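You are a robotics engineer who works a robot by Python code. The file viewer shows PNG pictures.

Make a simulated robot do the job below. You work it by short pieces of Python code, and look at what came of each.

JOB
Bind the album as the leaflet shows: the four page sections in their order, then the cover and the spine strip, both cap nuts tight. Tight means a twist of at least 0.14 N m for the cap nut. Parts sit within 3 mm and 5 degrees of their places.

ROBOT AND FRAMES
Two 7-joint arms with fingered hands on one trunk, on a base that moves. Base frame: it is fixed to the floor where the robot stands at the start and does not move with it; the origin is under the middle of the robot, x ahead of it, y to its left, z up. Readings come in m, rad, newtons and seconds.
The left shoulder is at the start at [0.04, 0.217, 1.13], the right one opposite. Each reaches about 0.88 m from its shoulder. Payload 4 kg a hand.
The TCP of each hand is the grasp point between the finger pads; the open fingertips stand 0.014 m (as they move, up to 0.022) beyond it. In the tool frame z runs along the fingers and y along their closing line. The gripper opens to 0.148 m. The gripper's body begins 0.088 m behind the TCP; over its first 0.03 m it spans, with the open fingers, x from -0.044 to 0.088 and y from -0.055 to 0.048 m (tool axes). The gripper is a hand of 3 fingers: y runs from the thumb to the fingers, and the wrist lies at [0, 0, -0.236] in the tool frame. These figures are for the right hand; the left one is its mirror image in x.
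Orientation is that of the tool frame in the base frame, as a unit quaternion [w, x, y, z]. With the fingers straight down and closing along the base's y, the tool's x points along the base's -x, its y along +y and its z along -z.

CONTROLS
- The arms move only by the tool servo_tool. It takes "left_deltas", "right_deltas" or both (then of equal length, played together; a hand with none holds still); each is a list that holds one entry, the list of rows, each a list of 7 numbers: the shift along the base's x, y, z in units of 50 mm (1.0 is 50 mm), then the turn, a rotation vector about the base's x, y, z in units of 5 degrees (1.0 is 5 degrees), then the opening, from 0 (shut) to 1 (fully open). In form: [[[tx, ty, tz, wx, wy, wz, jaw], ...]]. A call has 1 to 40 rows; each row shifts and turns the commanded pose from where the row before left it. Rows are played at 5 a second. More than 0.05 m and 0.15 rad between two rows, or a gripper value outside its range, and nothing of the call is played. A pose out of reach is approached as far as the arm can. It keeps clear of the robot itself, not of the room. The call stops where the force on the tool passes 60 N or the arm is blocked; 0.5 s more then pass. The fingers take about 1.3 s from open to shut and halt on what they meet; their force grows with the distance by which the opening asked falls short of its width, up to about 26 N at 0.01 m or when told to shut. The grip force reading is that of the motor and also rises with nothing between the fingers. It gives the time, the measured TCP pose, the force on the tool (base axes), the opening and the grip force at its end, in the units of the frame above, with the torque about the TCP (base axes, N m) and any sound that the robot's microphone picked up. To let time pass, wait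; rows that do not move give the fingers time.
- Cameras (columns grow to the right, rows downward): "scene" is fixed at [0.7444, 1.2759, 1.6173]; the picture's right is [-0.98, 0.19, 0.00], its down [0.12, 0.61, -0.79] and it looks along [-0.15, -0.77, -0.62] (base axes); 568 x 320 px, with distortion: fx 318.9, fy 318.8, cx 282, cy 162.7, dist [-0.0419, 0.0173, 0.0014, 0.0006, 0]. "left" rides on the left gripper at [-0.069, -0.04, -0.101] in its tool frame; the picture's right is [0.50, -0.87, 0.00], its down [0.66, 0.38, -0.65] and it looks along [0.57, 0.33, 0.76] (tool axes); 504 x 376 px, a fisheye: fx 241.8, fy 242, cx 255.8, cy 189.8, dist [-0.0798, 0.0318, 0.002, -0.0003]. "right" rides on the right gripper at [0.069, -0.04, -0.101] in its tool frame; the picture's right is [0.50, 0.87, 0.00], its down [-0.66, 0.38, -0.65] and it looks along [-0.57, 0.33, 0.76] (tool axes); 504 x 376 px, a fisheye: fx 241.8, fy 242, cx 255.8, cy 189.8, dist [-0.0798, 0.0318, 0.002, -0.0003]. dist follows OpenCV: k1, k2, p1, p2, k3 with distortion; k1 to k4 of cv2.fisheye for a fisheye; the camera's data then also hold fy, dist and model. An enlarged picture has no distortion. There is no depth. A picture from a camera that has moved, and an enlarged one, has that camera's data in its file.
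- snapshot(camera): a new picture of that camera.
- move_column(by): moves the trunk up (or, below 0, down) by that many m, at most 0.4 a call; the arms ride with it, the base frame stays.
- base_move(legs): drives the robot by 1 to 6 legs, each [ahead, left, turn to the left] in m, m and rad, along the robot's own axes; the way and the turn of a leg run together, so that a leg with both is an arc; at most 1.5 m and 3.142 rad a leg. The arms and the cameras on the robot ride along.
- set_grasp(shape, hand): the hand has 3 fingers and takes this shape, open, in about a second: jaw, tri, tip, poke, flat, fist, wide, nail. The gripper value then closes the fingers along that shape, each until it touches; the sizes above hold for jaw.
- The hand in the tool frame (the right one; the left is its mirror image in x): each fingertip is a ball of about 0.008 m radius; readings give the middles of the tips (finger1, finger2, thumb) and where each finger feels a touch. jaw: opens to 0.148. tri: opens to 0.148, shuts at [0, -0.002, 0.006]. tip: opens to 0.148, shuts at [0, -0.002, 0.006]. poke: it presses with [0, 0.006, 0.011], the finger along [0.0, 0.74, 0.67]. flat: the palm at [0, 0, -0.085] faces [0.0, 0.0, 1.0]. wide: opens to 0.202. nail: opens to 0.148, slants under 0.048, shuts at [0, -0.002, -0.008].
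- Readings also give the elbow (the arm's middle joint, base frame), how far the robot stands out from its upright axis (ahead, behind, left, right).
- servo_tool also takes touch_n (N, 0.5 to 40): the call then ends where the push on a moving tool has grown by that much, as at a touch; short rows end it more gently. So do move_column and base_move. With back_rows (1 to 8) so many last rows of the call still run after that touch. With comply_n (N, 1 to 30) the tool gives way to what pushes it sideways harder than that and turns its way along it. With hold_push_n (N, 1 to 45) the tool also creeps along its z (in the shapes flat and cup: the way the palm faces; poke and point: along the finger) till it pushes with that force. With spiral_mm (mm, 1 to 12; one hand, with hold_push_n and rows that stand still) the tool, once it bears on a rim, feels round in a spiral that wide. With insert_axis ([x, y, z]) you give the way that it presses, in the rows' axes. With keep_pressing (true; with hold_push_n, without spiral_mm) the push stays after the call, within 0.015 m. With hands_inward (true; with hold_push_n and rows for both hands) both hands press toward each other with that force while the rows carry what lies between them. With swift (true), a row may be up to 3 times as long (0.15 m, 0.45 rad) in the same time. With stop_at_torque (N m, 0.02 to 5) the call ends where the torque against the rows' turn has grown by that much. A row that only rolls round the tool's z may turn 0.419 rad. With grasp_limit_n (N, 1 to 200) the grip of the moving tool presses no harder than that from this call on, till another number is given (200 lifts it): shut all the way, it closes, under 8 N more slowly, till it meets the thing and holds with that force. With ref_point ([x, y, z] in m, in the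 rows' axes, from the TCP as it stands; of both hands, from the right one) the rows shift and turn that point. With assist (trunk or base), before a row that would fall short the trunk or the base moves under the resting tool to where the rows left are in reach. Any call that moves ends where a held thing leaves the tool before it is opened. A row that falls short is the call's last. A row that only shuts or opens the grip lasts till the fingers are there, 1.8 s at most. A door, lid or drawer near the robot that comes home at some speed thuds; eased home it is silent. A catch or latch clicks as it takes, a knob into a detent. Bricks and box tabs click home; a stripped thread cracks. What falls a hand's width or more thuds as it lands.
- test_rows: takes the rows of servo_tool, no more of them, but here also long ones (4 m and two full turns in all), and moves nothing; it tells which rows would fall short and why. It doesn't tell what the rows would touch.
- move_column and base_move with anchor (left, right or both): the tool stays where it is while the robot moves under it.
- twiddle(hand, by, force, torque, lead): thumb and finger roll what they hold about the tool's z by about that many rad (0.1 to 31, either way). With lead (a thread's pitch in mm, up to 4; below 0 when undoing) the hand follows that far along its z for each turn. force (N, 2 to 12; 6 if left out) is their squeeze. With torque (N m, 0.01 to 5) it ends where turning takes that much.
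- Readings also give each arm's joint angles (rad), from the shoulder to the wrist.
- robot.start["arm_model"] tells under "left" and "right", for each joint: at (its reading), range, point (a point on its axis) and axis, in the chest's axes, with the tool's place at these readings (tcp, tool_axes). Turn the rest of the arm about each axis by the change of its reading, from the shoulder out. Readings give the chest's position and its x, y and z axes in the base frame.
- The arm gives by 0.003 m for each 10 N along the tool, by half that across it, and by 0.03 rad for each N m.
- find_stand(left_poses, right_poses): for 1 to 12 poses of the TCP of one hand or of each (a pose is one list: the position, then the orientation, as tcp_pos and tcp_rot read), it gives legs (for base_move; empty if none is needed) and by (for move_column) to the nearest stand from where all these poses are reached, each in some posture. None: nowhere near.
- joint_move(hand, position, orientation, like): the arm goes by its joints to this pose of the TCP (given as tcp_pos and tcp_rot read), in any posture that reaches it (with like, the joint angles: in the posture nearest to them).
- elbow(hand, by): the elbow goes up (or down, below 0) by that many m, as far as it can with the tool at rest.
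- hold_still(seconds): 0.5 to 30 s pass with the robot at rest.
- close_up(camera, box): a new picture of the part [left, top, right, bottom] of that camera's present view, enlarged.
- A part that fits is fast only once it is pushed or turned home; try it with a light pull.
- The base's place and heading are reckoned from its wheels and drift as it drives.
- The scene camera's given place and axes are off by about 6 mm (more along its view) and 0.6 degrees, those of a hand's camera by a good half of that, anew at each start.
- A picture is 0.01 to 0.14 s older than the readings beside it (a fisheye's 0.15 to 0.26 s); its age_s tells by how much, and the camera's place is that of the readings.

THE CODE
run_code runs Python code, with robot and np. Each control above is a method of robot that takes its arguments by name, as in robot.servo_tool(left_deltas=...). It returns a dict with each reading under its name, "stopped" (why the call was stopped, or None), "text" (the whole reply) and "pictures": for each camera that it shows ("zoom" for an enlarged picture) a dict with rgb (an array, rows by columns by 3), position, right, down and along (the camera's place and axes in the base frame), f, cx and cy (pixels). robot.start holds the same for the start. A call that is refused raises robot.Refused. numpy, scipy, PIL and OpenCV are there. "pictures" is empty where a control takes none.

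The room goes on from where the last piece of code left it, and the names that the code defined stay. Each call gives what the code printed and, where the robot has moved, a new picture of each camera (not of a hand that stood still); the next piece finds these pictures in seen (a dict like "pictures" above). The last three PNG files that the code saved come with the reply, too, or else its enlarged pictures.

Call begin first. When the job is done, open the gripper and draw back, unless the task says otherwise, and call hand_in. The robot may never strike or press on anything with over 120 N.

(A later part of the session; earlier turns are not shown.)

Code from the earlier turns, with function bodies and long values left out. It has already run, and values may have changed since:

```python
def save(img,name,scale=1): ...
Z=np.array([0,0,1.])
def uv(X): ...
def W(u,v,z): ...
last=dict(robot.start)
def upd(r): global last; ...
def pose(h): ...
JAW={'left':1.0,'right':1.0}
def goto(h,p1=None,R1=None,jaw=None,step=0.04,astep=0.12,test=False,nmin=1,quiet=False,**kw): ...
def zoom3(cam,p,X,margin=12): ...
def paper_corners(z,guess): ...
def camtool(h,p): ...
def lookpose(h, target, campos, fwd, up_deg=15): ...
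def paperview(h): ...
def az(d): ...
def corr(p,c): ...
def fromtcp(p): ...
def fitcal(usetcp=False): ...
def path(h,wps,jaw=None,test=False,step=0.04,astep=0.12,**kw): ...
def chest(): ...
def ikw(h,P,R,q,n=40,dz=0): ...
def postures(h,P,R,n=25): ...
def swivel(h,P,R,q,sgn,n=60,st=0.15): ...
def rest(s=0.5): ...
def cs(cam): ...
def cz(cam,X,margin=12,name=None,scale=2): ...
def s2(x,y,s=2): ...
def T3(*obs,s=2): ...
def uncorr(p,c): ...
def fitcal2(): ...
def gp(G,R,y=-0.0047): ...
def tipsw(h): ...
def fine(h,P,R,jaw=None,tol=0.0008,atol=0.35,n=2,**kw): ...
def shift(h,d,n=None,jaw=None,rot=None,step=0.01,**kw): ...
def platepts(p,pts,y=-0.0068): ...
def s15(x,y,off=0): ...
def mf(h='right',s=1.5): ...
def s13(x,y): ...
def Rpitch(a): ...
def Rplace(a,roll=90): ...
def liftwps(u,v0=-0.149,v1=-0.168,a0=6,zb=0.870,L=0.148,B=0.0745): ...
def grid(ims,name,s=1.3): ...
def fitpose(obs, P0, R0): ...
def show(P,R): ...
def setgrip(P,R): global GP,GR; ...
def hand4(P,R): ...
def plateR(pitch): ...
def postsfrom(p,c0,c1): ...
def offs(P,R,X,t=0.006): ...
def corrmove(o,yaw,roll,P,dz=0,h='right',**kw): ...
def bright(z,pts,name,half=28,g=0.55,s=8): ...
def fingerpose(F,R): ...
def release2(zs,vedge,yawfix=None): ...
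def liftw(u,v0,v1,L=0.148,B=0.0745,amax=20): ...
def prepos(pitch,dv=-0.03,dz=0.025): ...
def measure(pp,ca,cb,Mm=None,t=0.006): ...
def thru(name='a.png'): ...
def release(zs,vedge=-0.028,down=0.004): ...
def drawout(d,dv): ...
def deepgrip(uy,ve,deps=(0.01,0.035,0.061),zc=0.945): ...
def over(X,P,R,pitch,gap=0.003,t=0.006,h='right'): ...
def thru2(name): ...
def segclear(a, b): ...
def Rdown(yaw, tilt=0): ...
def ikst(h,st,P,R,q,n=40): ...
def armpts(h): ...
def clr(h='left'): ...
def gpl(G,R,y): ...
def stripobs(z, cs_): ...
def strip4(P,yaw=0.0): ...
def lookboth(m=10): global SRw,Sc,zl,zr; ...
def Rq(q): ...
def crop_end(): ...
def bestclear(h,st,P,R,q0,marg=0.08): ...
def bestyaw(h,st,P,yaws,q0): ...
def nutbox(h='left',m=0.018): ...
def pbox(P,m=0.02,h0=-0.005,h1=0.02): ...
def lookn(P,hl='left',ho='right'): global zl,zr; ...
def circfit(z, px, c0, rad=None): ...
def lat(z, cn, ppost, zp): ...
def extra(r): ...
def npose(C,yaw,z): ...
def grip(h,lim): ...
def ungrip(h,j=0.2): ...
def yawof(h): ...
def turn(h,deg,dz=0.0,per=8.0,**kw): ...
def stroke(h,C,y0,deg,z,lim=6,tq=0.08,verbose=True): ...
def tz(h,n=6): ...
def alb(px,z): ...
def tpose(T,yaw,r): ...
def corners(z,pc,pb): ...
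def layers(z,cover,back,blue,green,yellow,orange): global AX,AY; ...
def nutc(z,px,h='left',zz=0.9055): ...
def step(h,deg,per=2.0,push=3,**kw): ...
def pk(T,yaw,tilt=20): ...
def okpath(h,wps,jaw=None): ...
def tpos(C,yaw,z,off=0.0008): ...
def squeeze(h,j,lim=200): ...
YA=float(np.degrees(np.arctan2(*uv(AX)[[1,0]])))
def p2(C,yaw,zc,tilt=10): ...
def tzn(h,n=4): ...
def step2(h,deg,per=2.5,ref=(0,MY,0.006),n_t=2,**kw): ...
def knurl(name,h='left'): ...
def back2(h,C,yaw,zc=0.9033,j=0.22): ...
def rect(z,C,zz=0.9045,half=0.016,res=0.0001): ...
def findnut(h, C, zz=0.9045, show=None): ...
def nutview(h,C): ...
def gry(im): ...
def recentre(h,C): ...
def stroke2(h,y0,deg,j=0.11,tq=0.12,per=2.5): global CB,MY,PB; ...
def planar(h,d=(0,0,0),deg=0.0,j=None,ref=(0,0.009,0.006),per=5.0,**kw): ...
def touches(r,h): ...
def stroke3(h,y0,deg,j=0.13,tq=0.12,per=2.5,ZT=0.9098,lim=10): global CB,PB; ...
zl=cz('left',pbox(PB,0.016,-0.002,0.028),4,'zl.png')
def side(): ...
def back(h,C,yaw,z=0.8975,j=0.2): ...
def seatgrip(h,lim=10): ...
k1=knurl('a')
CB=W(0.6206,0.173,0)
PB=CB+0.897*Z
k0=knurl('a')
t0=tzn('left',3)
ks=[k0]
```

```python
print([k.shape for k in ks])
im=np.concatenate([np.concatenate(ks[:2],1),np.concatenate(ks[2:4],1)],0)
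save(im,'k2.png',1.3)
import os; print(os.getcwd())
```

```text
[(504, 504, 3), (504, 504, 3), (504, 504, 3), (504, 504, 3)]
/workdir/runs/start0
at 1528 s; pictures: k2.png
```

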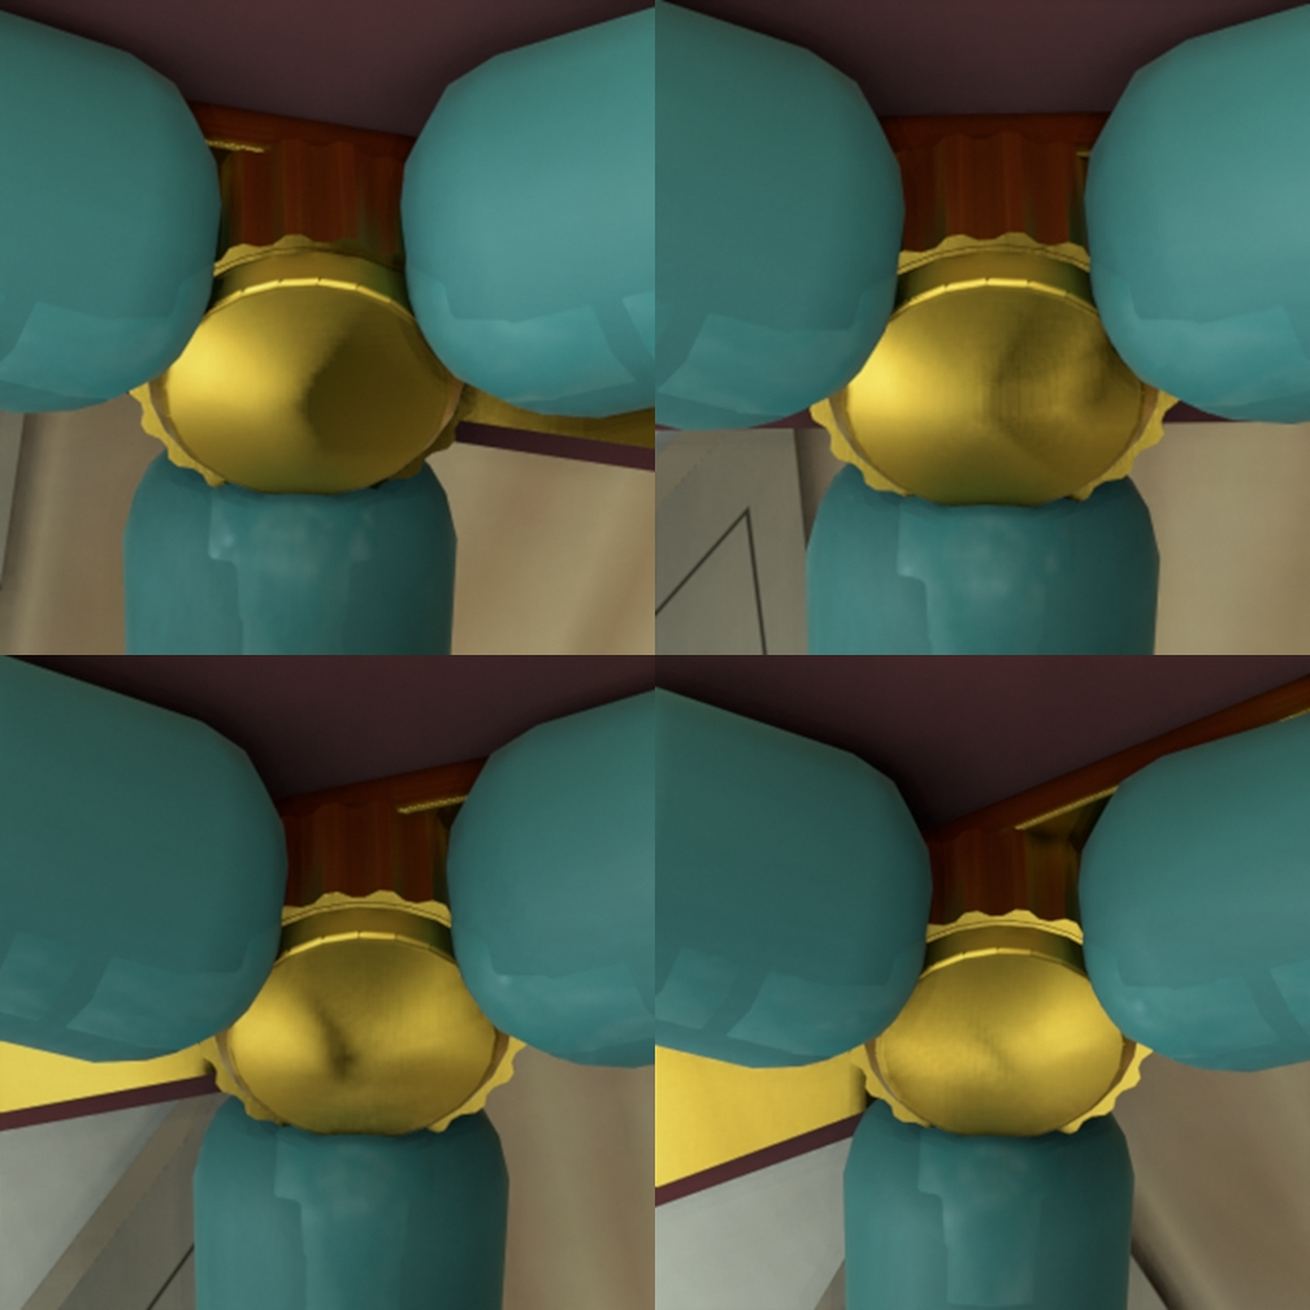

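```python
def tstroke(h,C,y0,lim=12,n=3,each=12.5,zb=0.8975,tq=0.25):
    back(h,C,y0,zb)
    r=seatgrip(h,lim)
    if r[h+'_width']<0.0148: print('narrow grip'); return None,[]
    ks=[knurl('a',h)]
    for i in range(n):
        r,t1,tn=step2(h,-each,per=2.5,ref=(0,-0.0012,0),n_t=3,stop_at_torque=tq)
        ks.append(knurl('a',h))
        if tn>0.2 or r['stopped']: break
    return tn,ks
for s in range(3):
    tn,ks=tstroke('left',CB,YA+42,12)
    if tn is None or tn>0.12: break
while len(ks)<4: ks.append(ks[-1]*0)
save(np.concatenate([np.concatenate(ks[:2],1),np.concatenate(ks[2:4],1)],0),'k2.png',1.2)
```

```text
left at [0.6215 0.1743 0.8966] err mm [-0.   0.5 -0.9] deg [ 0.09 -0.07  0.31] F [-0.5, -0.1, -0.7]
left t 1537.2 stop: stopped in row 7 (left hand): the force on the tool changed by as much as was asked; the commanded pose now lies on the row's line, as far along as the tool got uvz [0.6205 0.1733 0.8962] F [1.1, -0.6, 2.5] T [-0.02, -0.01, 0.02] w 0.0297 g 0.0
    left_touch: [[-0.0162, 0.0087, 0.0006], -, [0.0041, -0.0169, 0.0004]]
grip w 0.016 g 9.1 z 0.8943 F [-0.7  0.4  0.1] [[-7.7, 5.2, -9.1], [8.5, 2.1, -4.7], [0.3, -10.8, -9.3]]
yaw 27.5 z 0.8943 F [ 0.6 -0.3 -0.3] Tz 0.08 0.11 nut 0.109 tips [[-12.7, 8.3, -8.8], [12.7, 5.7, -8.5]] touch [[-7.9, 3.7, -5.8], [9.1, 3.8, -6.7], [0.9, -10.8, -8.0]] None []
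yaw 14.7 z 0.8951 F [-0.5 -2.4 -1.7] Tz 0.09 0.063 nut 0.061 tips [[-13.8, 6.1, -8.9], [11.7, 5.5, -9.6]] touch [[-8.8, 2.2, -6.9], [7.1, 4.8, -8.0], [-0.2, -11.0, -8.2]] None []
yaw 2.7 z 0.8951 F [ 0.6 -0.5 -0.4] Tz 0.12 0.08 nut 0.079 tips [[-12.8, 7.1, -9.4], [13.1, 5.4, -8.6]] touch [[-8.9, 3.3, -7.0], [8.5, 4.3, -6.5], [0.7, -11.1, -8.3]] None []
left at [0.6226 0.1733 0.8971] err mm [ 1.1 -0.5 -0.4] deg [-0.16 -0.02 -0.16] F [0.4, 0.5, 0.4]
left t 1557.9 stop: stopped in row 9 (left hand): the force on the tool changed by as much as was asked; the commanded pose now lies on the row's line, as far along as the tool got uvz [0.6216 0.1732 0.8965] F [-0.1, -0.6, 1.8] T [0.01, 0.0, -0.02] w 0.0295 g 0.0
    left_touch: [[-0.0159, 0.0099, -0.0007], -, [0.004, -0.0172, -0.0014]]
grip w 0.016 g 11.7 z 0.8943 F [-0.9  1.2 -0.3] [[-7.7, 4.3, -8.1], [10.6, 2.1, -3.9], [0.1, -10.9, -8.1]]
yaw 27.4 z 0.8948 F [1.8 0.8 0.2] Tz 0.1 0.13 nut 0.13 tips [[-11.7, 7.9, -9.8], [11.8, 9.3, -8.9]] touch [[-7.7, 5.2, -6.2], [9.3, 5.4, -6.5], [0.5, -10.3, -8.7]] None []
yaw 14.6 z 0.895 F [ 0.2 -0.5 -0.1] Tz 0.04 0.0 nut -0.001 tips [[-12.3, 6.3, -9.8], [13.2, 7.7, -8.2]] touch [[-8.3, 4.4, -6.6], [7.6, 4.2, -7.1], [-1.1, -11.2, -8.8]] None []
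yaw 2.4 z 0.8951 F [-1.3  0.8 -0.2] Tz 0.13 0.077 nut 0.078 tips [[-12.1, 7.4, -8.9], [13.3, 7.3, -9.1]] touch [[-8.4, 3.5, -6.3], [8.1, 4.3, -8.5], [0.7, -10.3, -7.9]] None []
left at [0.6213 0.1751 0.8988] err mm [-0.2  1.3  1.3] deg [0.   0.   0.31] F [0.2, -0.9, 1.0]
left t 1578.8 stop: stopped in row 9 (left hand): the force on the tool changed by as much as was asked; the commanded pose now lies on the row's line, as far along as the tool got uvz [0.6211 0.1745 0.8962] F [-0.4, -0.1, 0.2] T [-0.02, 0.03, -0.01] w 0.0293 g 0.0
    left_touch: [-, -, [0.0033, -0.0183, 0.0]]
grip w 0.016 g 11.1 z 0.8955 F [ 0.6  0.6 -0.4] [[-8.2, 4.8, -8.1], [7.7, 4.0, -7.6], [-0.1, -9.5, -9.6]]
yaw 27.1 z 0.8957 F [ 0.8 -0.3 -0.4] Tz 0.09 0.093 nut 0.093 tips [[-13.0, 8.1, -9.6], [11.9, 7.3, -8.8]] touch [[-8.8, 4.2, -7.4], [8.1, 2.9, -7.9], [1.2, -9.8, -8.7]] None []
yaw 14.9 z 0.8958 F [2.6 1.5 0.2] Tz 0.11 0.123 nut 0.124 tips [[-14.8, 6.9, -9.0], [11.9, 7.3, -8.8]] touch [[-8.9, 4.8, -7.1], [6.8, 5.4, -7.3], [0.6, -9.7, -9.1]] None []
yaw 2.4 z 0.8958 F [2.  1.1 0.2] Tz 0.1 0.107 nut 0.108 tips [[-13.6, 5.6, -8.8], [11.8, 7.5, -9.0]] touch [[-9.4, 4.1, -7.8], [6.5, 4.6, -7.1], [0.3, -9.7, -9.5]] None []
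at 1590 s; pictures: scene, k2.png
```

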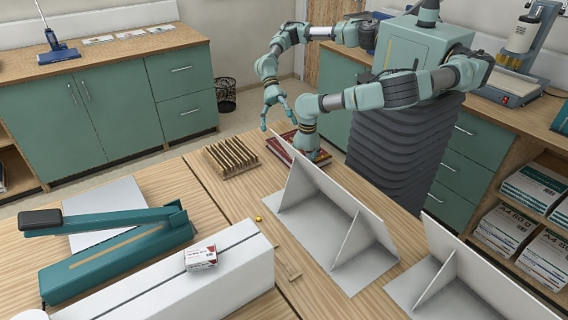

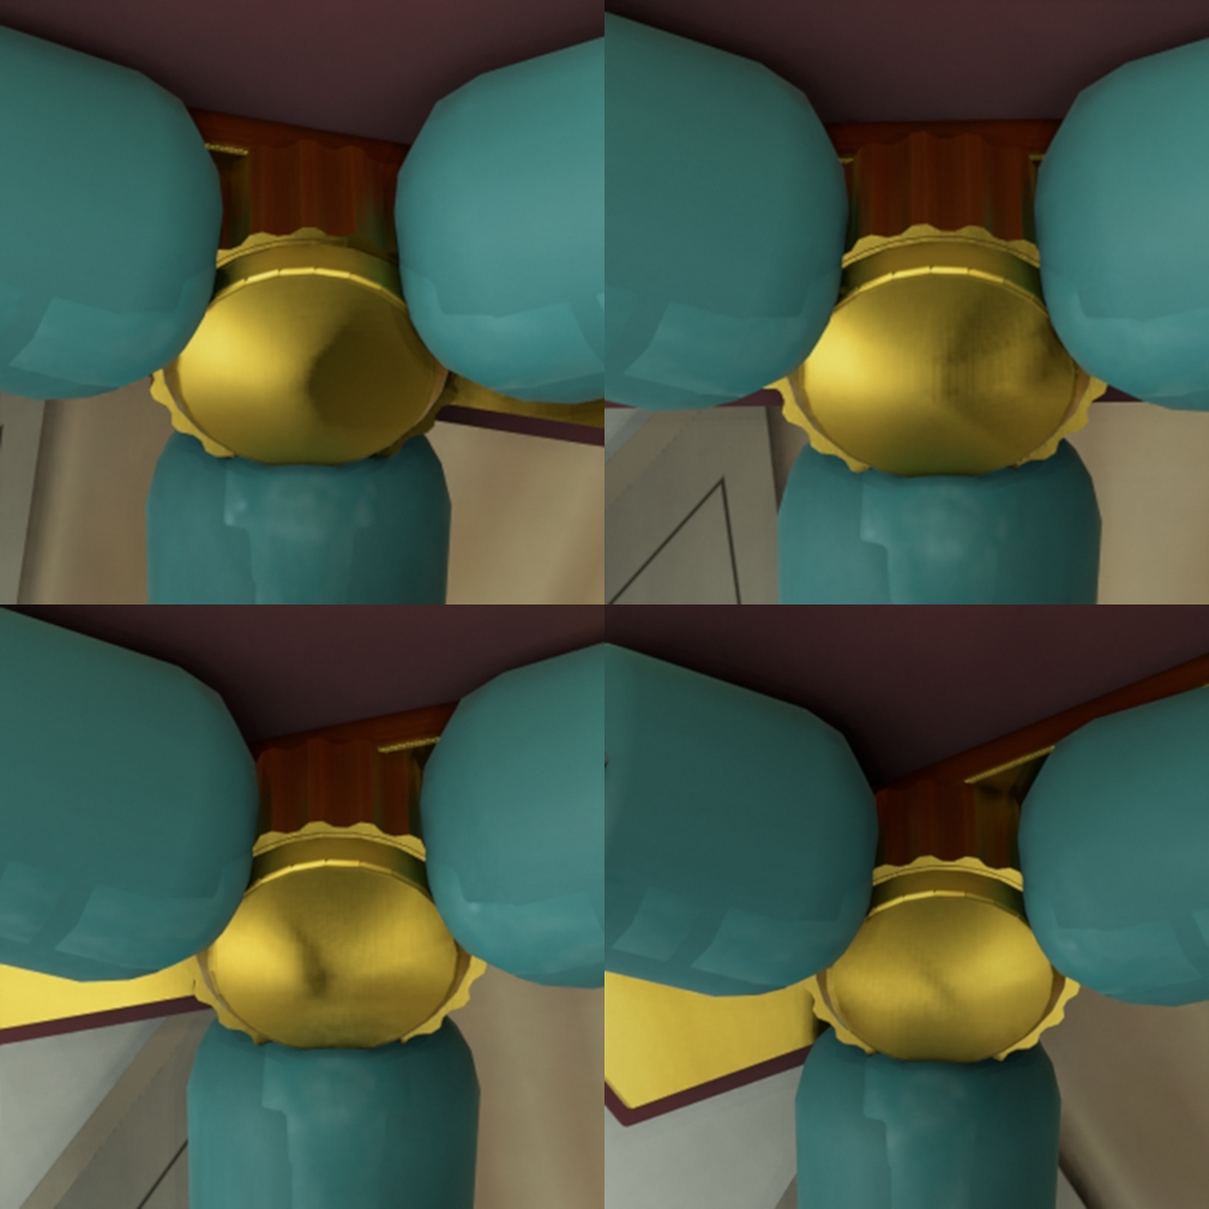

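```python
def mos(ks,name='k2.png',s=1.2):
    ks=list(ks)
    while len(ks)<4: ks.append(ks[-1]*0)
    save(np.concatenate([np.concatenate(ks[:2],1),np.concatenate(ks[2:4],1)],0),name,s)
def seatgrip(h,lim=10,nrow=8):
    r=shift(h,[0,0,-0.005],n=10,touch_n=1.5)
    r=upd(robot.servo_tool(**{h+'_deltas':[[[0,0,0,0,0,0,0.0]]*nrow]},grasp_limit_n=lim)); JAW[h]=0.0
    r=rest(1.0); print('grip w',r[h+'_width'],'g',r[h+'_finger_force'],'z',round(float(pose(h)[0][2]),4),'F',uv(r[h+'_mean force']).round(1),touches(r,h)); return r
tn,ks=tstroke('left',CB,YA+42,18)
print(last['left_finger_force'],last['left_width'])
mos(ks)
```

```text
left at [0.622  0.1734 0.8976] err mm [ 0.5 -0.4  0.1] deg [ 0.14 -0.39  0.31] F [-0.7, -0.4, 0.2]
left t 1599.8 stop: stopped in row 10 (left hand): the force on the tool changed by as much as was asked; the commanded pose now lies on the row's line, as far along as the tool got uvz [0.6217 0.1727 0.8943] F [-0.9, 0.4, 4.8] T [-0.01, -0.04, 0.01] w 0.0298 g 0.0
    left_touch: [[-0.0163, 0.0098, -0.0005], -, -]
grip w 0.0138 g 17.8 z 0.8953 F [-2.4 -0.7  1.9] [[-6.8, 5.3, -5.0], [11.8, 2.5, -1.5], [-0.3, -9.6, -4.9]]
narrow grip
17.8 0.0138
Traceback (most recent call last):
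  File "code222", line 11, in <module>
    mos(ks)
    ~~~^^^^
  File "code222", line 3, in mos
    while len(ks)<4: ks.append(ks[-1]*0)
                               ~~^^^^
IndexError: list index out of range
at 1603 s; pictures: scene, left
```

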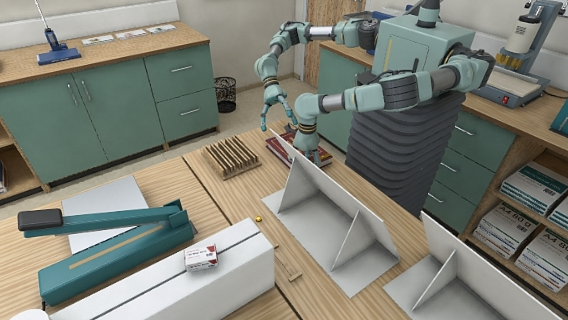

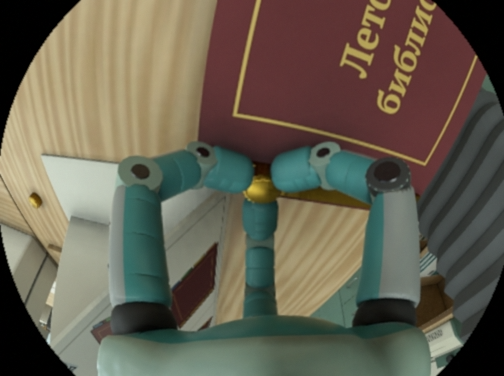

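```python
r=rest(1.0); print(r['left_fingertips'],touches(r,'left'),r['left_width'],r['left_finger_force'],uv(r['left_mean force']),pose('left')[0][2])
lookn(PB)
```

```text
[[-0.0111, 0.0061, -0.0086], [0.0134, 0.0075, -0.0066], [-0.0004, -0.015, -0.0088]] [[-7.1, 5.3, -4.7], [12.6, 2.2, -1.4], [-0.3, -10.5, -4.7]] 0.0138 18.0 [-2.2206 -0.8837  1.96  ] 0.8953
at 1604 s; pictures: scene, zr.png, zl.png
```

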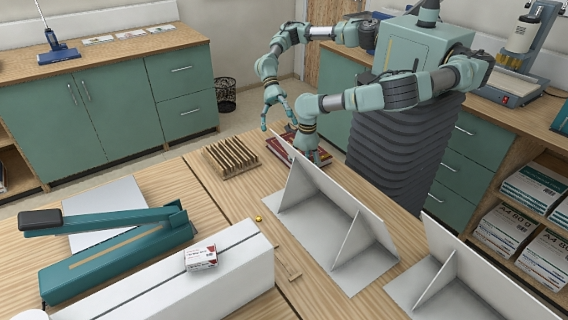

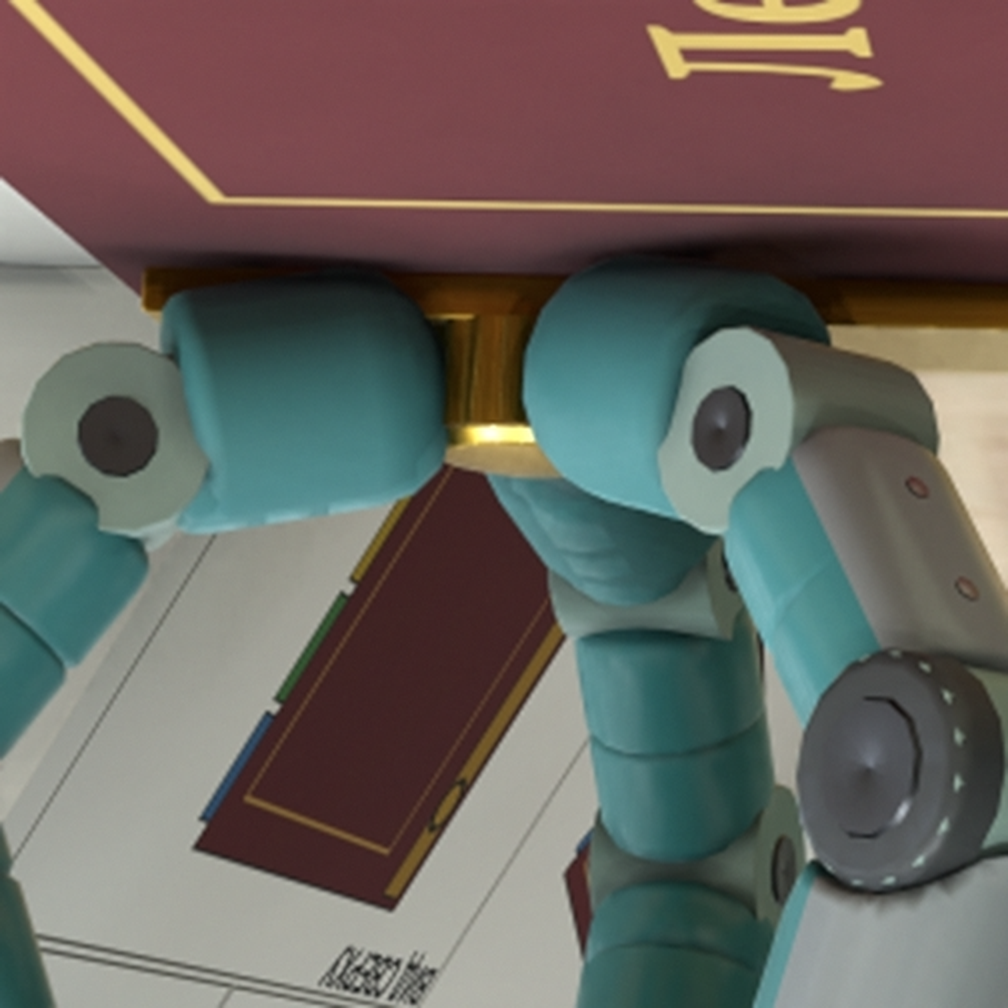

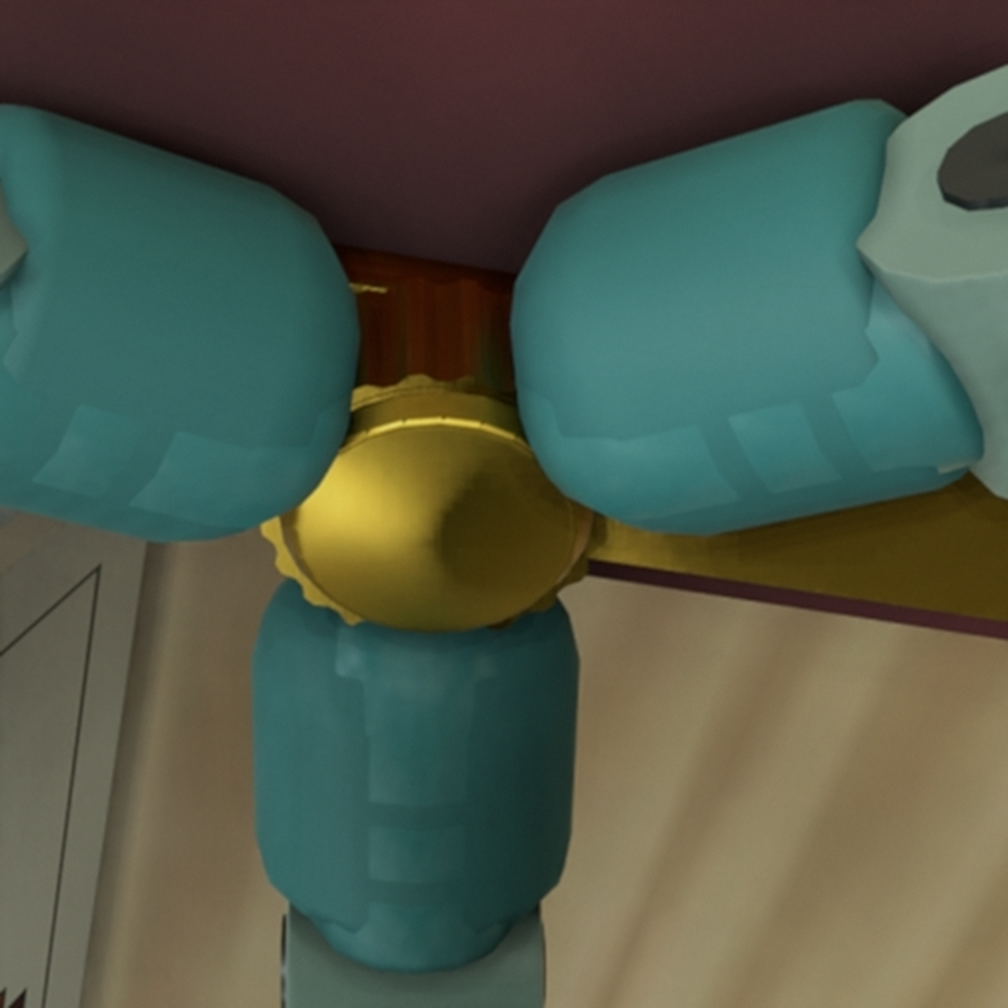

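```python
shift('left',[0,0,0.0006],n=2)
ks=[knurl('a')]
print(tz('left',4),touches(last,'left'),uv(last['left_mean force']))
for i in range(3):
    r,t1,tn=step2('left',-12.5,per=2.5,ref=(0,-0.0012,0),n_t=4,stop_at_torque=0.25)
    ks.append(knurl('a')); print('   w',last['left_width'],last['left_finger_force'])
    if tn>0.2 or r['stopped']: break
mos(ks)
```

```text
left t 1604.6 stop: None uvz [0.6214 0.1724 0.8954] F [1.1, -0.5, 1.5] T [0.06, 0.03, -0.09] w 0.0136 g 18.1
    left_touch: [[-0.0075, 0.0052, -0.0047], [0.0122, 0.0019, -0.0006], [0.0003, -0.0092, -0.0045]]
(-0.077, 0.018) [[-6.1, 5.0, -5.7], [11.9, 2.1, -0.8], [0.7, -8.8, -4.6]] [ 1.0919 -1.08    3.35  ]
yaw 27.7 z 0.8945 F [-1.1 -1.6  2.2] Tz 0.22 0.205 nut 0.204 tips [[-12.2, 7.0, -8.2], [13.1, 8.6, -7.4]] touch [[-5.9, 5.3, -4.0], [9.8, 6.6, -2.6], [2.6, -10.3, -3.0]] None []
   w 0.0131 18.1
at 1610 s; pictures: scene, left, k2.png
```

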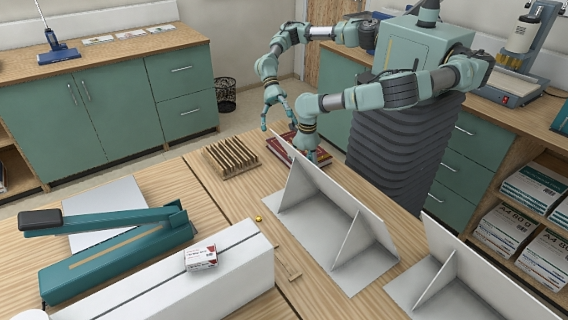

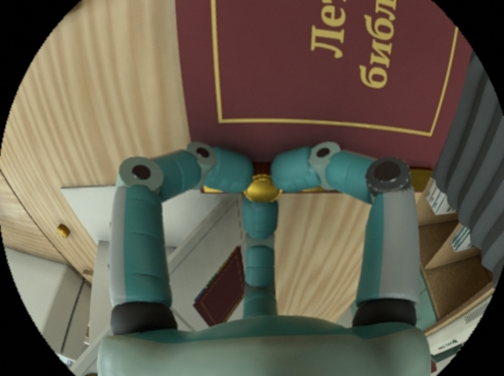

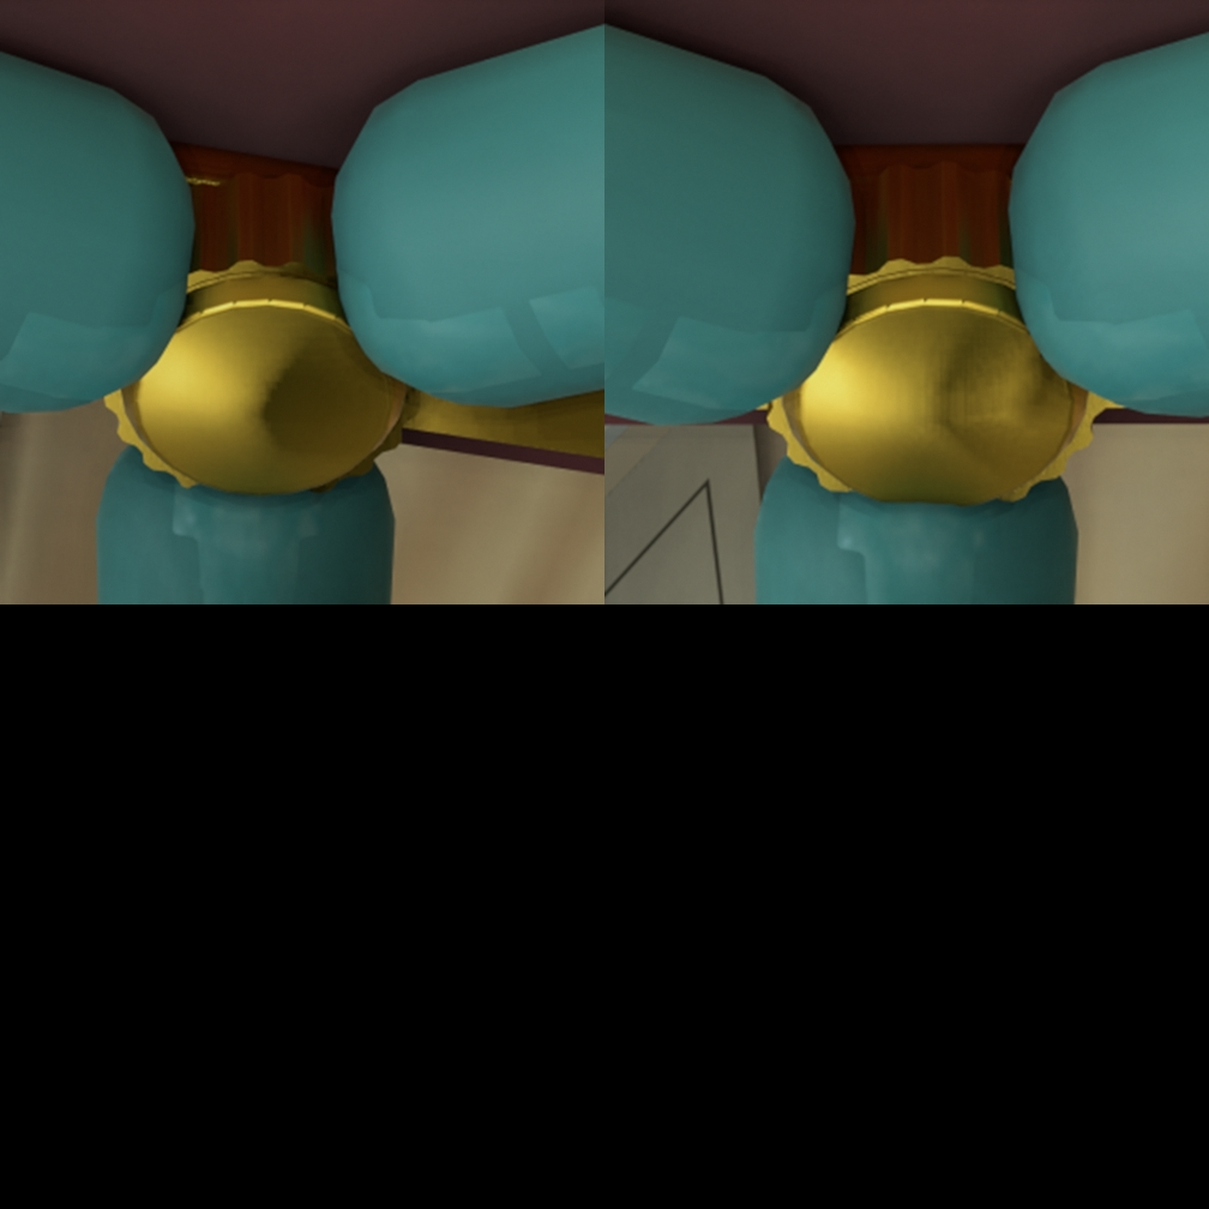

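```python
shift('left',[0,0,0.001],n=2)
ks=[knurl('a')]
print(tz('left',4),touches(last,'left'),uv(last['left_mean force']))
for i in range(2):
    r,t1,tn=step2('left',-12.5,per=2.5,ref=(0,-0.0012,0),n_t=4,stop_at_torque=0.2)
    ks.append(knurl('a')); print('   w',last['left_width'],last['left_finger_force'])
    if tn>0.26 or r['stopped']: break
ks.append(side())
mos(ks)
```

```text
left t 1610.8 stop: None uvz [0.6217 0.174  0.8942] F [-1.1, -0.8, 1.4] T [0.02, -0.08, 0.02] w 0.013 g 18.1
    left_touch: [[-0.0082, 0.0042, -0.0051], [0.0079, 0.0073, -0.0037], [0.0003, -0.013, -0.0032]]
(0.045, 0.017) [[-7.7, 4.8, -5.3], [8.3, 7.2, -4.2], [-0.3, -12.8, -2.6]] [-0.5679  0.3752  0.92  ]
yaw 15.4 z 0.8945 F [-1.2  1.9  1.1] Tz 0.18 0.225 nut 0.228 tips [[-13.4, 5.3, -8.2], [14.6, 7.3, -7.2]] touch [[-6.7, 4.6, -4.7], [9.4, 7.4, -2.3], [0.6, -10.4, -3.4]] None []
   w 0.0123 17.5
yaw 2.8 z 0.8947 F [-2.   2.4  1.4] Tz 0.25 0.215 nut 0.218 tips [[-13.0, 8.0, -7.5], [14.9, 6.2, -6.6]] touch [[-7.5, 5.6, -5.0], [9.2, 7.4, 0.3], [-0.2, -7.6, -9.6]] None []
   w 0.0123 18.3
at 1621 s; pictures: scene, left, k2.png
```

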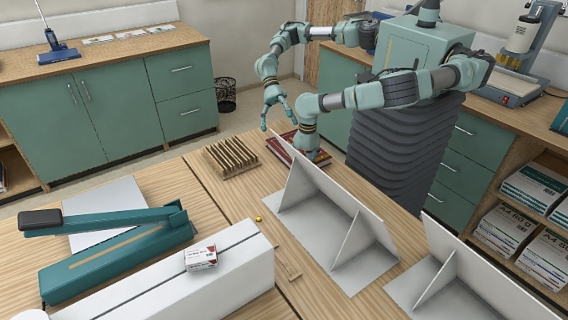

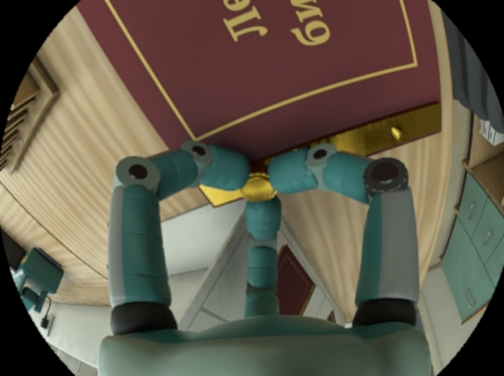

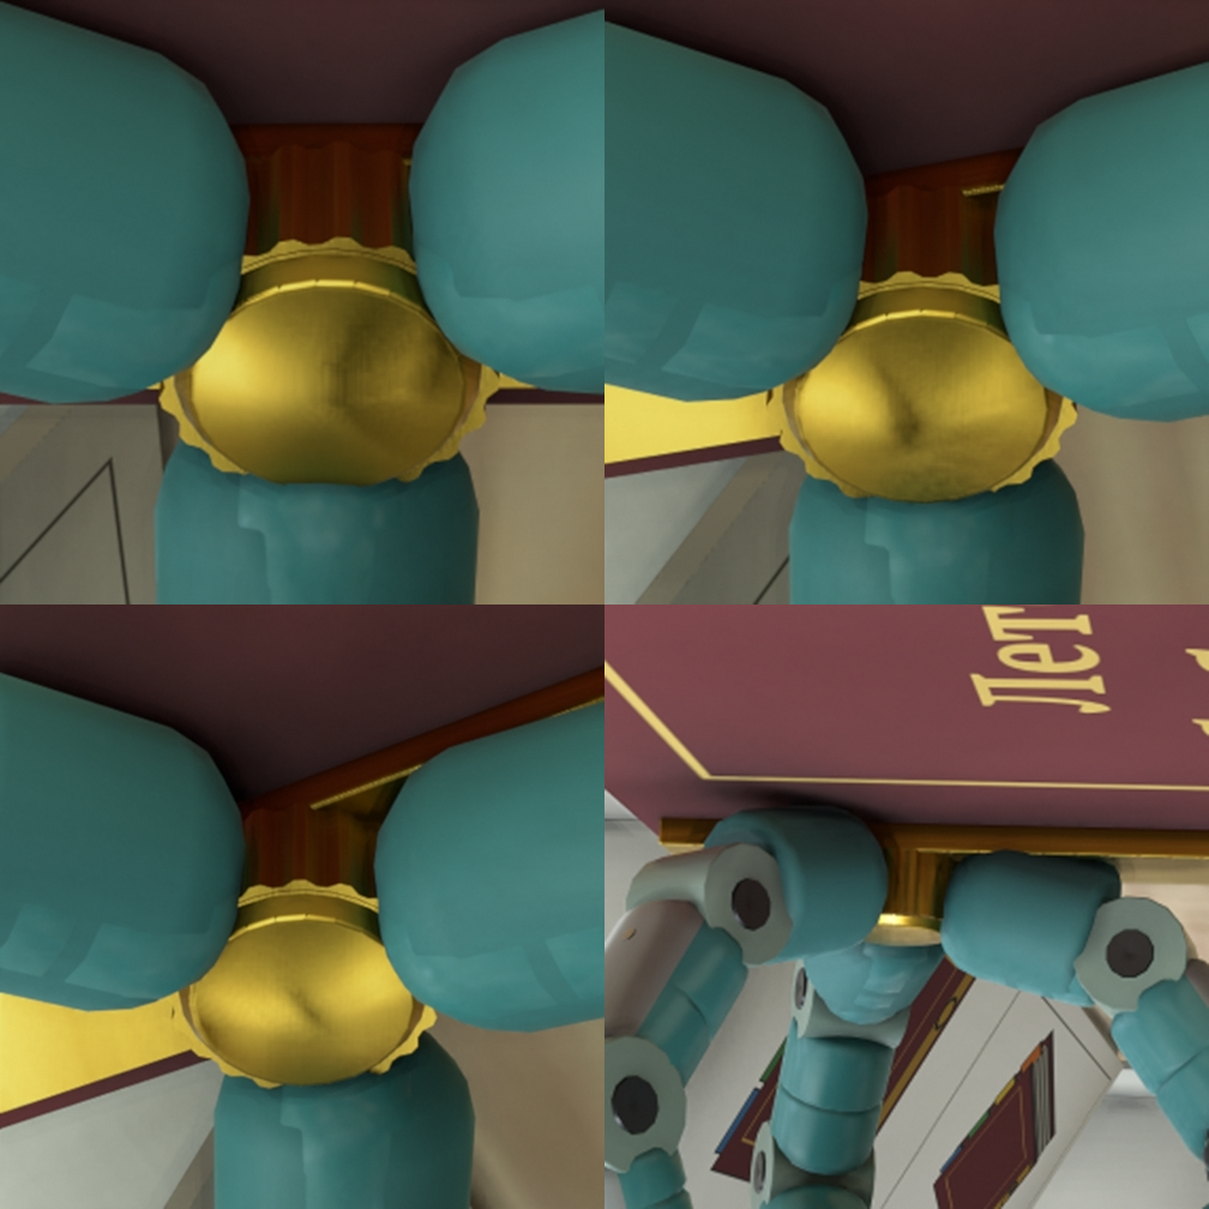

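```python
back('left',CB,YA+42)
zl=cz('left',pbox(PB,0.016,-0.002,0.028),4,'zl.png')
```

```text
left at [0.6217 0.1739 0.8979] err mm [0.2 0.1 0.4] deg [ 0.32  0.05 -0.3 ] F [-0.1, -0.3, -1.0]
at 1628 s; pictures: scene, left, zl.png
```

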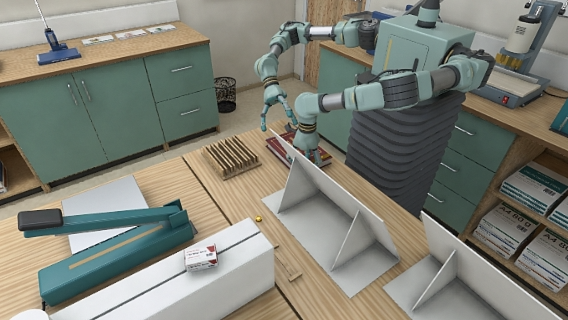

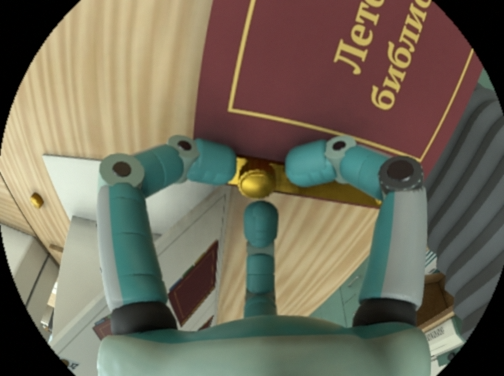

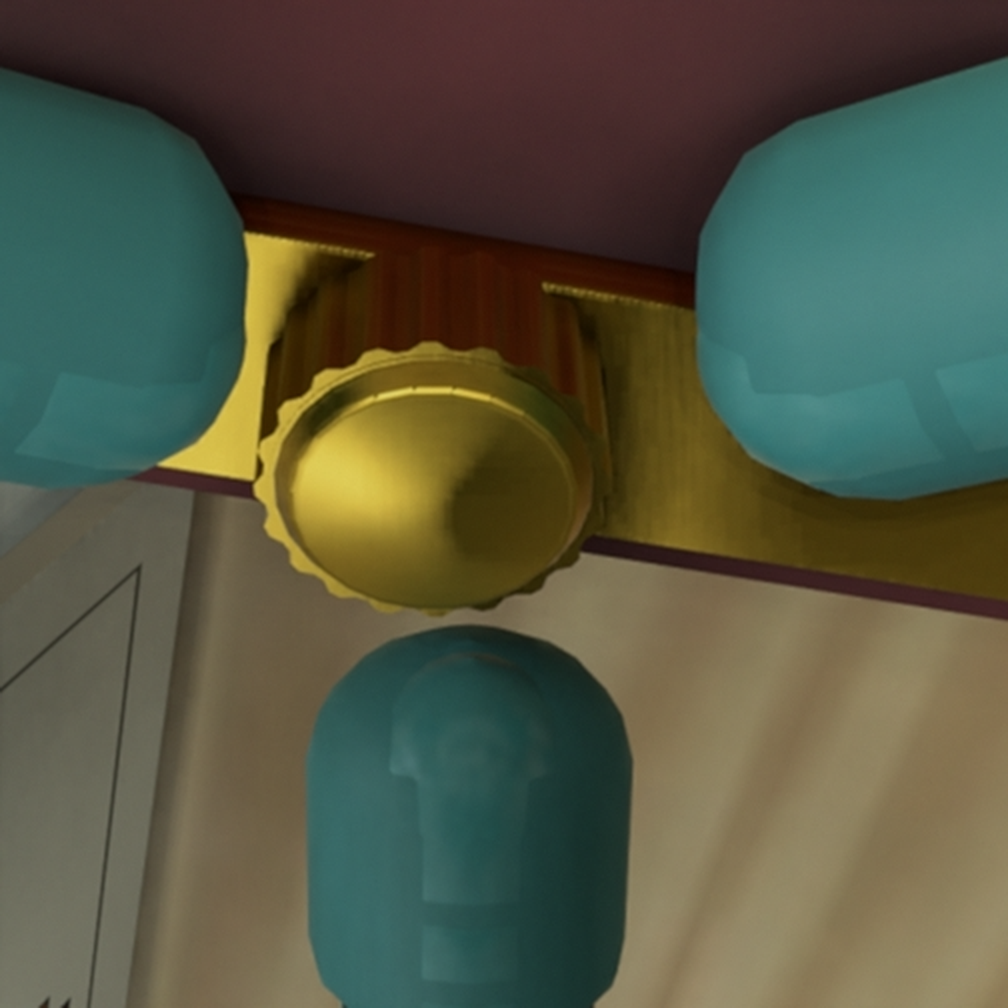

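```python
c=nutc(zl,(432,483)); CB=c.copy(); PB=CB+0.897*Z
fine('left',*npose(CB,YA+42,0.8975))
r=shift('left',[0,0,-0.005],n=10,touch_n=1.5)
shift('left',[0,0,0.0007],n=2)
r=upd(robot.servo_tool(left_deltas=[[[0,0,0,0,0,0,0.0]]*8],grasp_limit_n=15)); JAW['left']=0.0
r=rest(1.0); print('grip w',r['left_width'],'g',r['left_finger_force'],'z',round(float(pose('left')[0][2]),4),'F',uv(r['left_mean force']).round(1),touches(r,'left'),r['left_fingertips'])
ks=[knurl('a')]
for i in range(3):
    r,t1,tn=step2('left',-7,per=2,ref=(0,-0.0012,0),n_t=6,stop_at_torque=0.3)
    ks.append(knurl('a')); print('   w',last['left_width'],last['left_finger_force'])
    if tn>0.26 or r['stopped']: break
mos(ks)
```

```text
nut centre [0.6231 0.173  0.    ]
left at [0.6245 0.1717 0.8974] err mm [ 0.5 -2.1 -0.1] deg [ 0.32  0.05 -0.27] F [-0.5, 1.3, 0.2]
left t 1633.8 stop: stopped in row 10 (left hand): the force on the tool changed by as much as was asked; the commanded pose now lies on the row's line, as far along as the tool got uvz [0.6234 0.1735 0.8957] F [0.5, -0.2, -0.1] T [0.01, -0.01, 0.01] w 0.0296 g 0.0
    left_touch: [[-0.0164, 0.0098, -0.0002], -, -]
left t 1634.3 stop: None uvz [0.6234 0.1737 0.896 ] F [-0.5, 0.2, 1.6] T [0.0, 0.03, 0.0] w 0.0291 g 0.1
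    left_touch: [[-0.0159, 0.0098, 0.0002], -, -]
grip w 0.0153 g 10.3 z 0.8945 F [0.4 1.6 0.1] [[-7.3, 4.7, -7.2], [8.9, 3.7, -5.9], [0.0, -10.0, -8.6]] [[-0.0119, 0.0068, -0.0098], [0.0122, 0.0085, -0.0078], [-0.0003, -0.0158, -0.0086]]
yaw 32.5 z 0.8945 F [0.8 0.  0.1] Tz 0.0 0.048 nut 0.048 tips [[-10.9, 7.2, -9.2], [13.4, 7.7, -7.5]] touch [[-6.0, 3.6, -8.5], [8.9, 4.2, -8.0], [0.0, -9.7, -8.5]] None []
   w 0.0151 9.9
yaw 25.8 z 0.8948 F [-1.2 -0.1 -0.2] Tz 0.09 0.125 nut 0.126 tips [[-11.4, 6.5, -9.2], [13.4, 7.7, -7.5]] touch [[-7.0, 2.7, -7.2], [9.5, 5.5, -6.7], [1.4, -9.6, -7.2]] None []
   w 0.0152 14.2
yaw 18.5 z 0.8952 F [ 0.9  0.  -1.5] Tz 0.1 0.077 nut 0.076 tips [[-11.7, 6.2, -8.7], [12.5, 6.4, -8.4]] touch [[-8.2, 3.4, -5.5], [8.4, 6.0, -8.3], [1.3, -9.8, -7.9]] None []
   w 0.0148 15.2
at 1651 s; pictures: scene, left, k2.png
```

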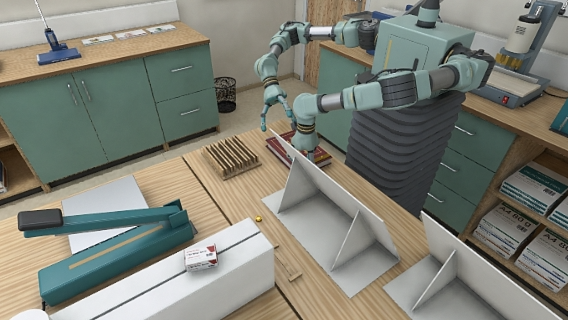

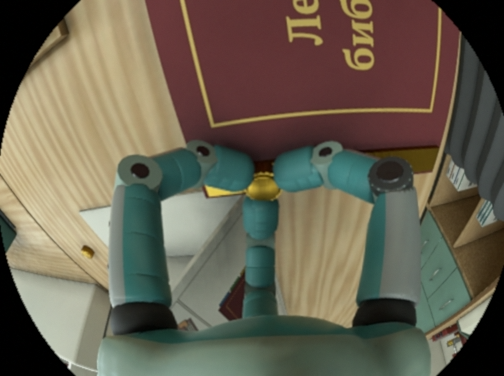

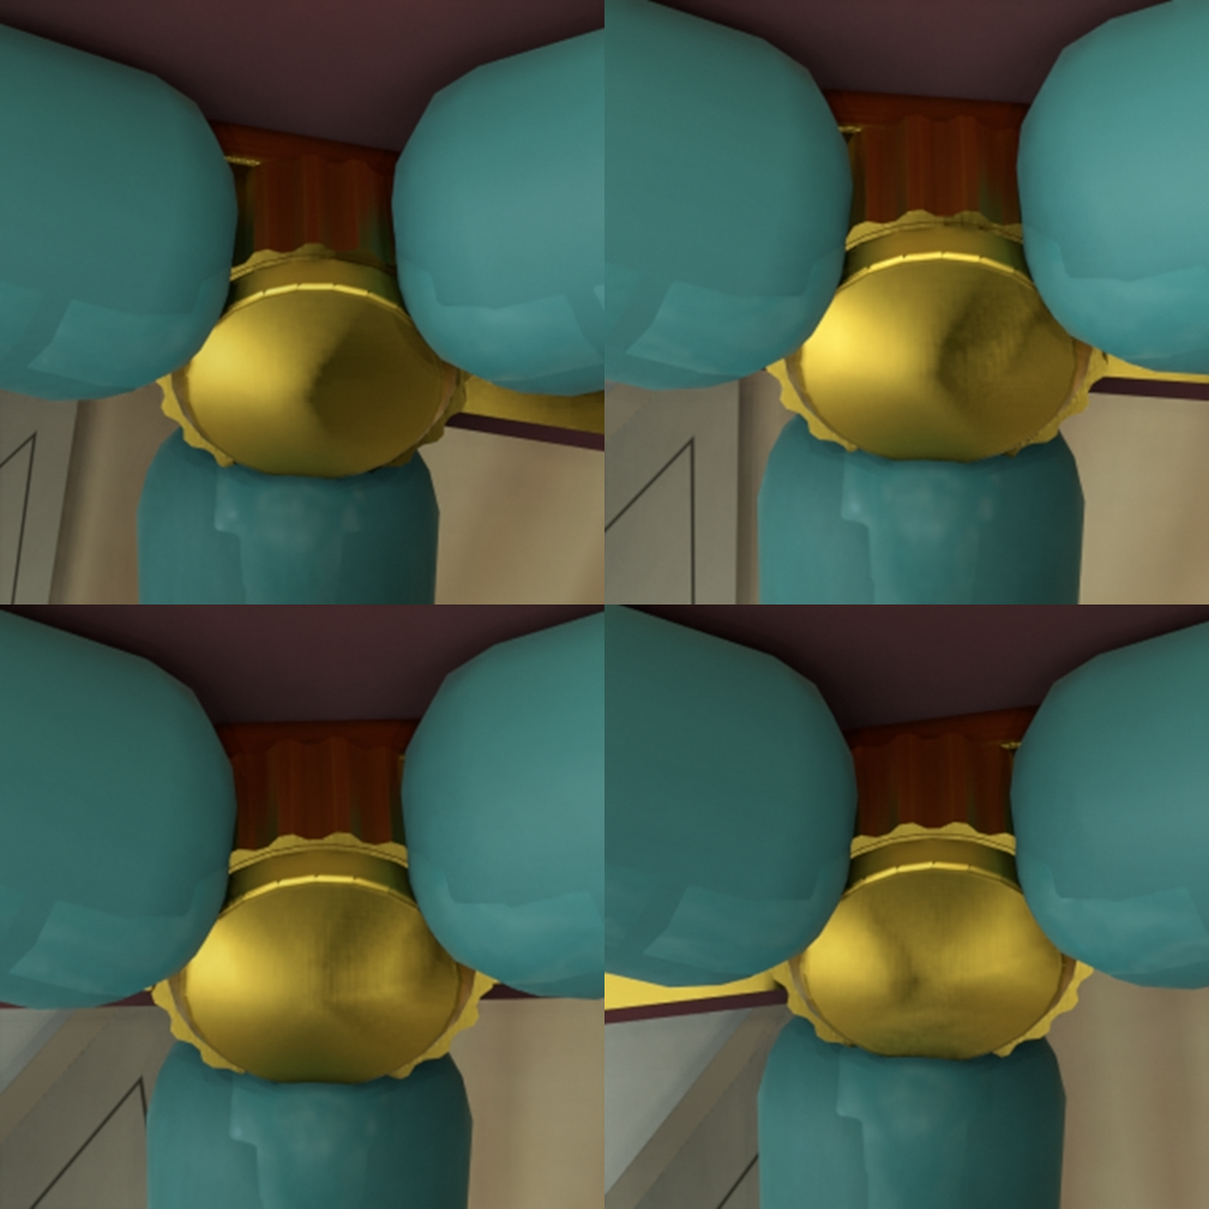

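```python
def mosn(ks,name='k2.png',nc=3,s=1.0,crop=None):
    ks=[k if crop is None else k[crop[1]:crop[3],crop[0]:crop[2]] for k in ks]
    while len(ks)%nc: ks.append(ks[-1]*0)
    save(np.concatenate([np.concatenate(ks[i:i+nc],1) for i in range(0,len(ks),nc)],0),name,s)
ks=[knurl('a')]
for i in range(5):
    r,t1,tn=step2('left',-3.5,per=3.5,ref=(0,-0.0012,0),n_t=4,stop_at_torque=0.3)
    ks.append(knurl('a')); print('   w',last['left_width'],last['left_finger_force'])
    if tn>0.26 or r['stopped']: break
mosn(ks,crop=(90,140,430,440),s=1.4)
```

```text
yaw 15.3 z 0.8955 F [ 0.5  1.7 -2.4] Tz 0.11 0.107 nut 0.109 tips [[-11.7, 6.2, -8.7], [13.4, 7.7, -8.5]] touch [[-7.8, 3.4, -7.1], [8.7, 4.7, -7.0], [1.0, -10.3, -7.1]] None []
   w 0.0141 15.1
yaw 11.7 z 0.8954 F [ 0.5 -0.2 -0. ] Tz 0.15 0.15 nut 0.15 tips [[-12.3, 7.1, -9.4], [12.2, 7.3, -7.9]] touch [[-8.6, 3.3, -5.4], [8.2, 5.0, -6.2], [1.4, -10.0, -5.7]] None []
   w 0.0142 15.5
yaw 8.4 z 0.8956 F [ 1.4 -0.8 -0. ] Tz 0.19 0.152 nut 0.151 tips [[-11.8, 6.1, -9.3], [12.1, 10.2, -8.1]] touch [[-7.2, 3.1, -6.2], [8.7, 4.7, -7.7], [1.2, -10.4, -6.7]] None []
   w 0.0143 15.2
yaw 4.6 z 0.8957 F [ 2.  -0.8  0.1] Tz 0.11 0.105 nut 0.104 tips [[-11.8, 6.1, -9.3], [13.1, 8.1, -8.3]] touch [[-6.6, 3.1, -7.1], [8.5, 3.8, -3.5], [0.8, -11.1, -5.6]] None []
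   w 0.0143 15.1
yaw 0.9 z 0.8963 F [ 0.3 -1.9  0.5] Tz 0.07 0.035 nut 0.033 tips [[-12.3, 4.7, -8.6], [14.5, 7.1, -8.2]] touch [[-6.7, 3.2, -7.9], [10.9, 2.4, -4.4], [2.3, -11.9, -5.9]] None []
   w 0.0149 9.8
at 1665 s; pictures: scene, left, k2.png
```

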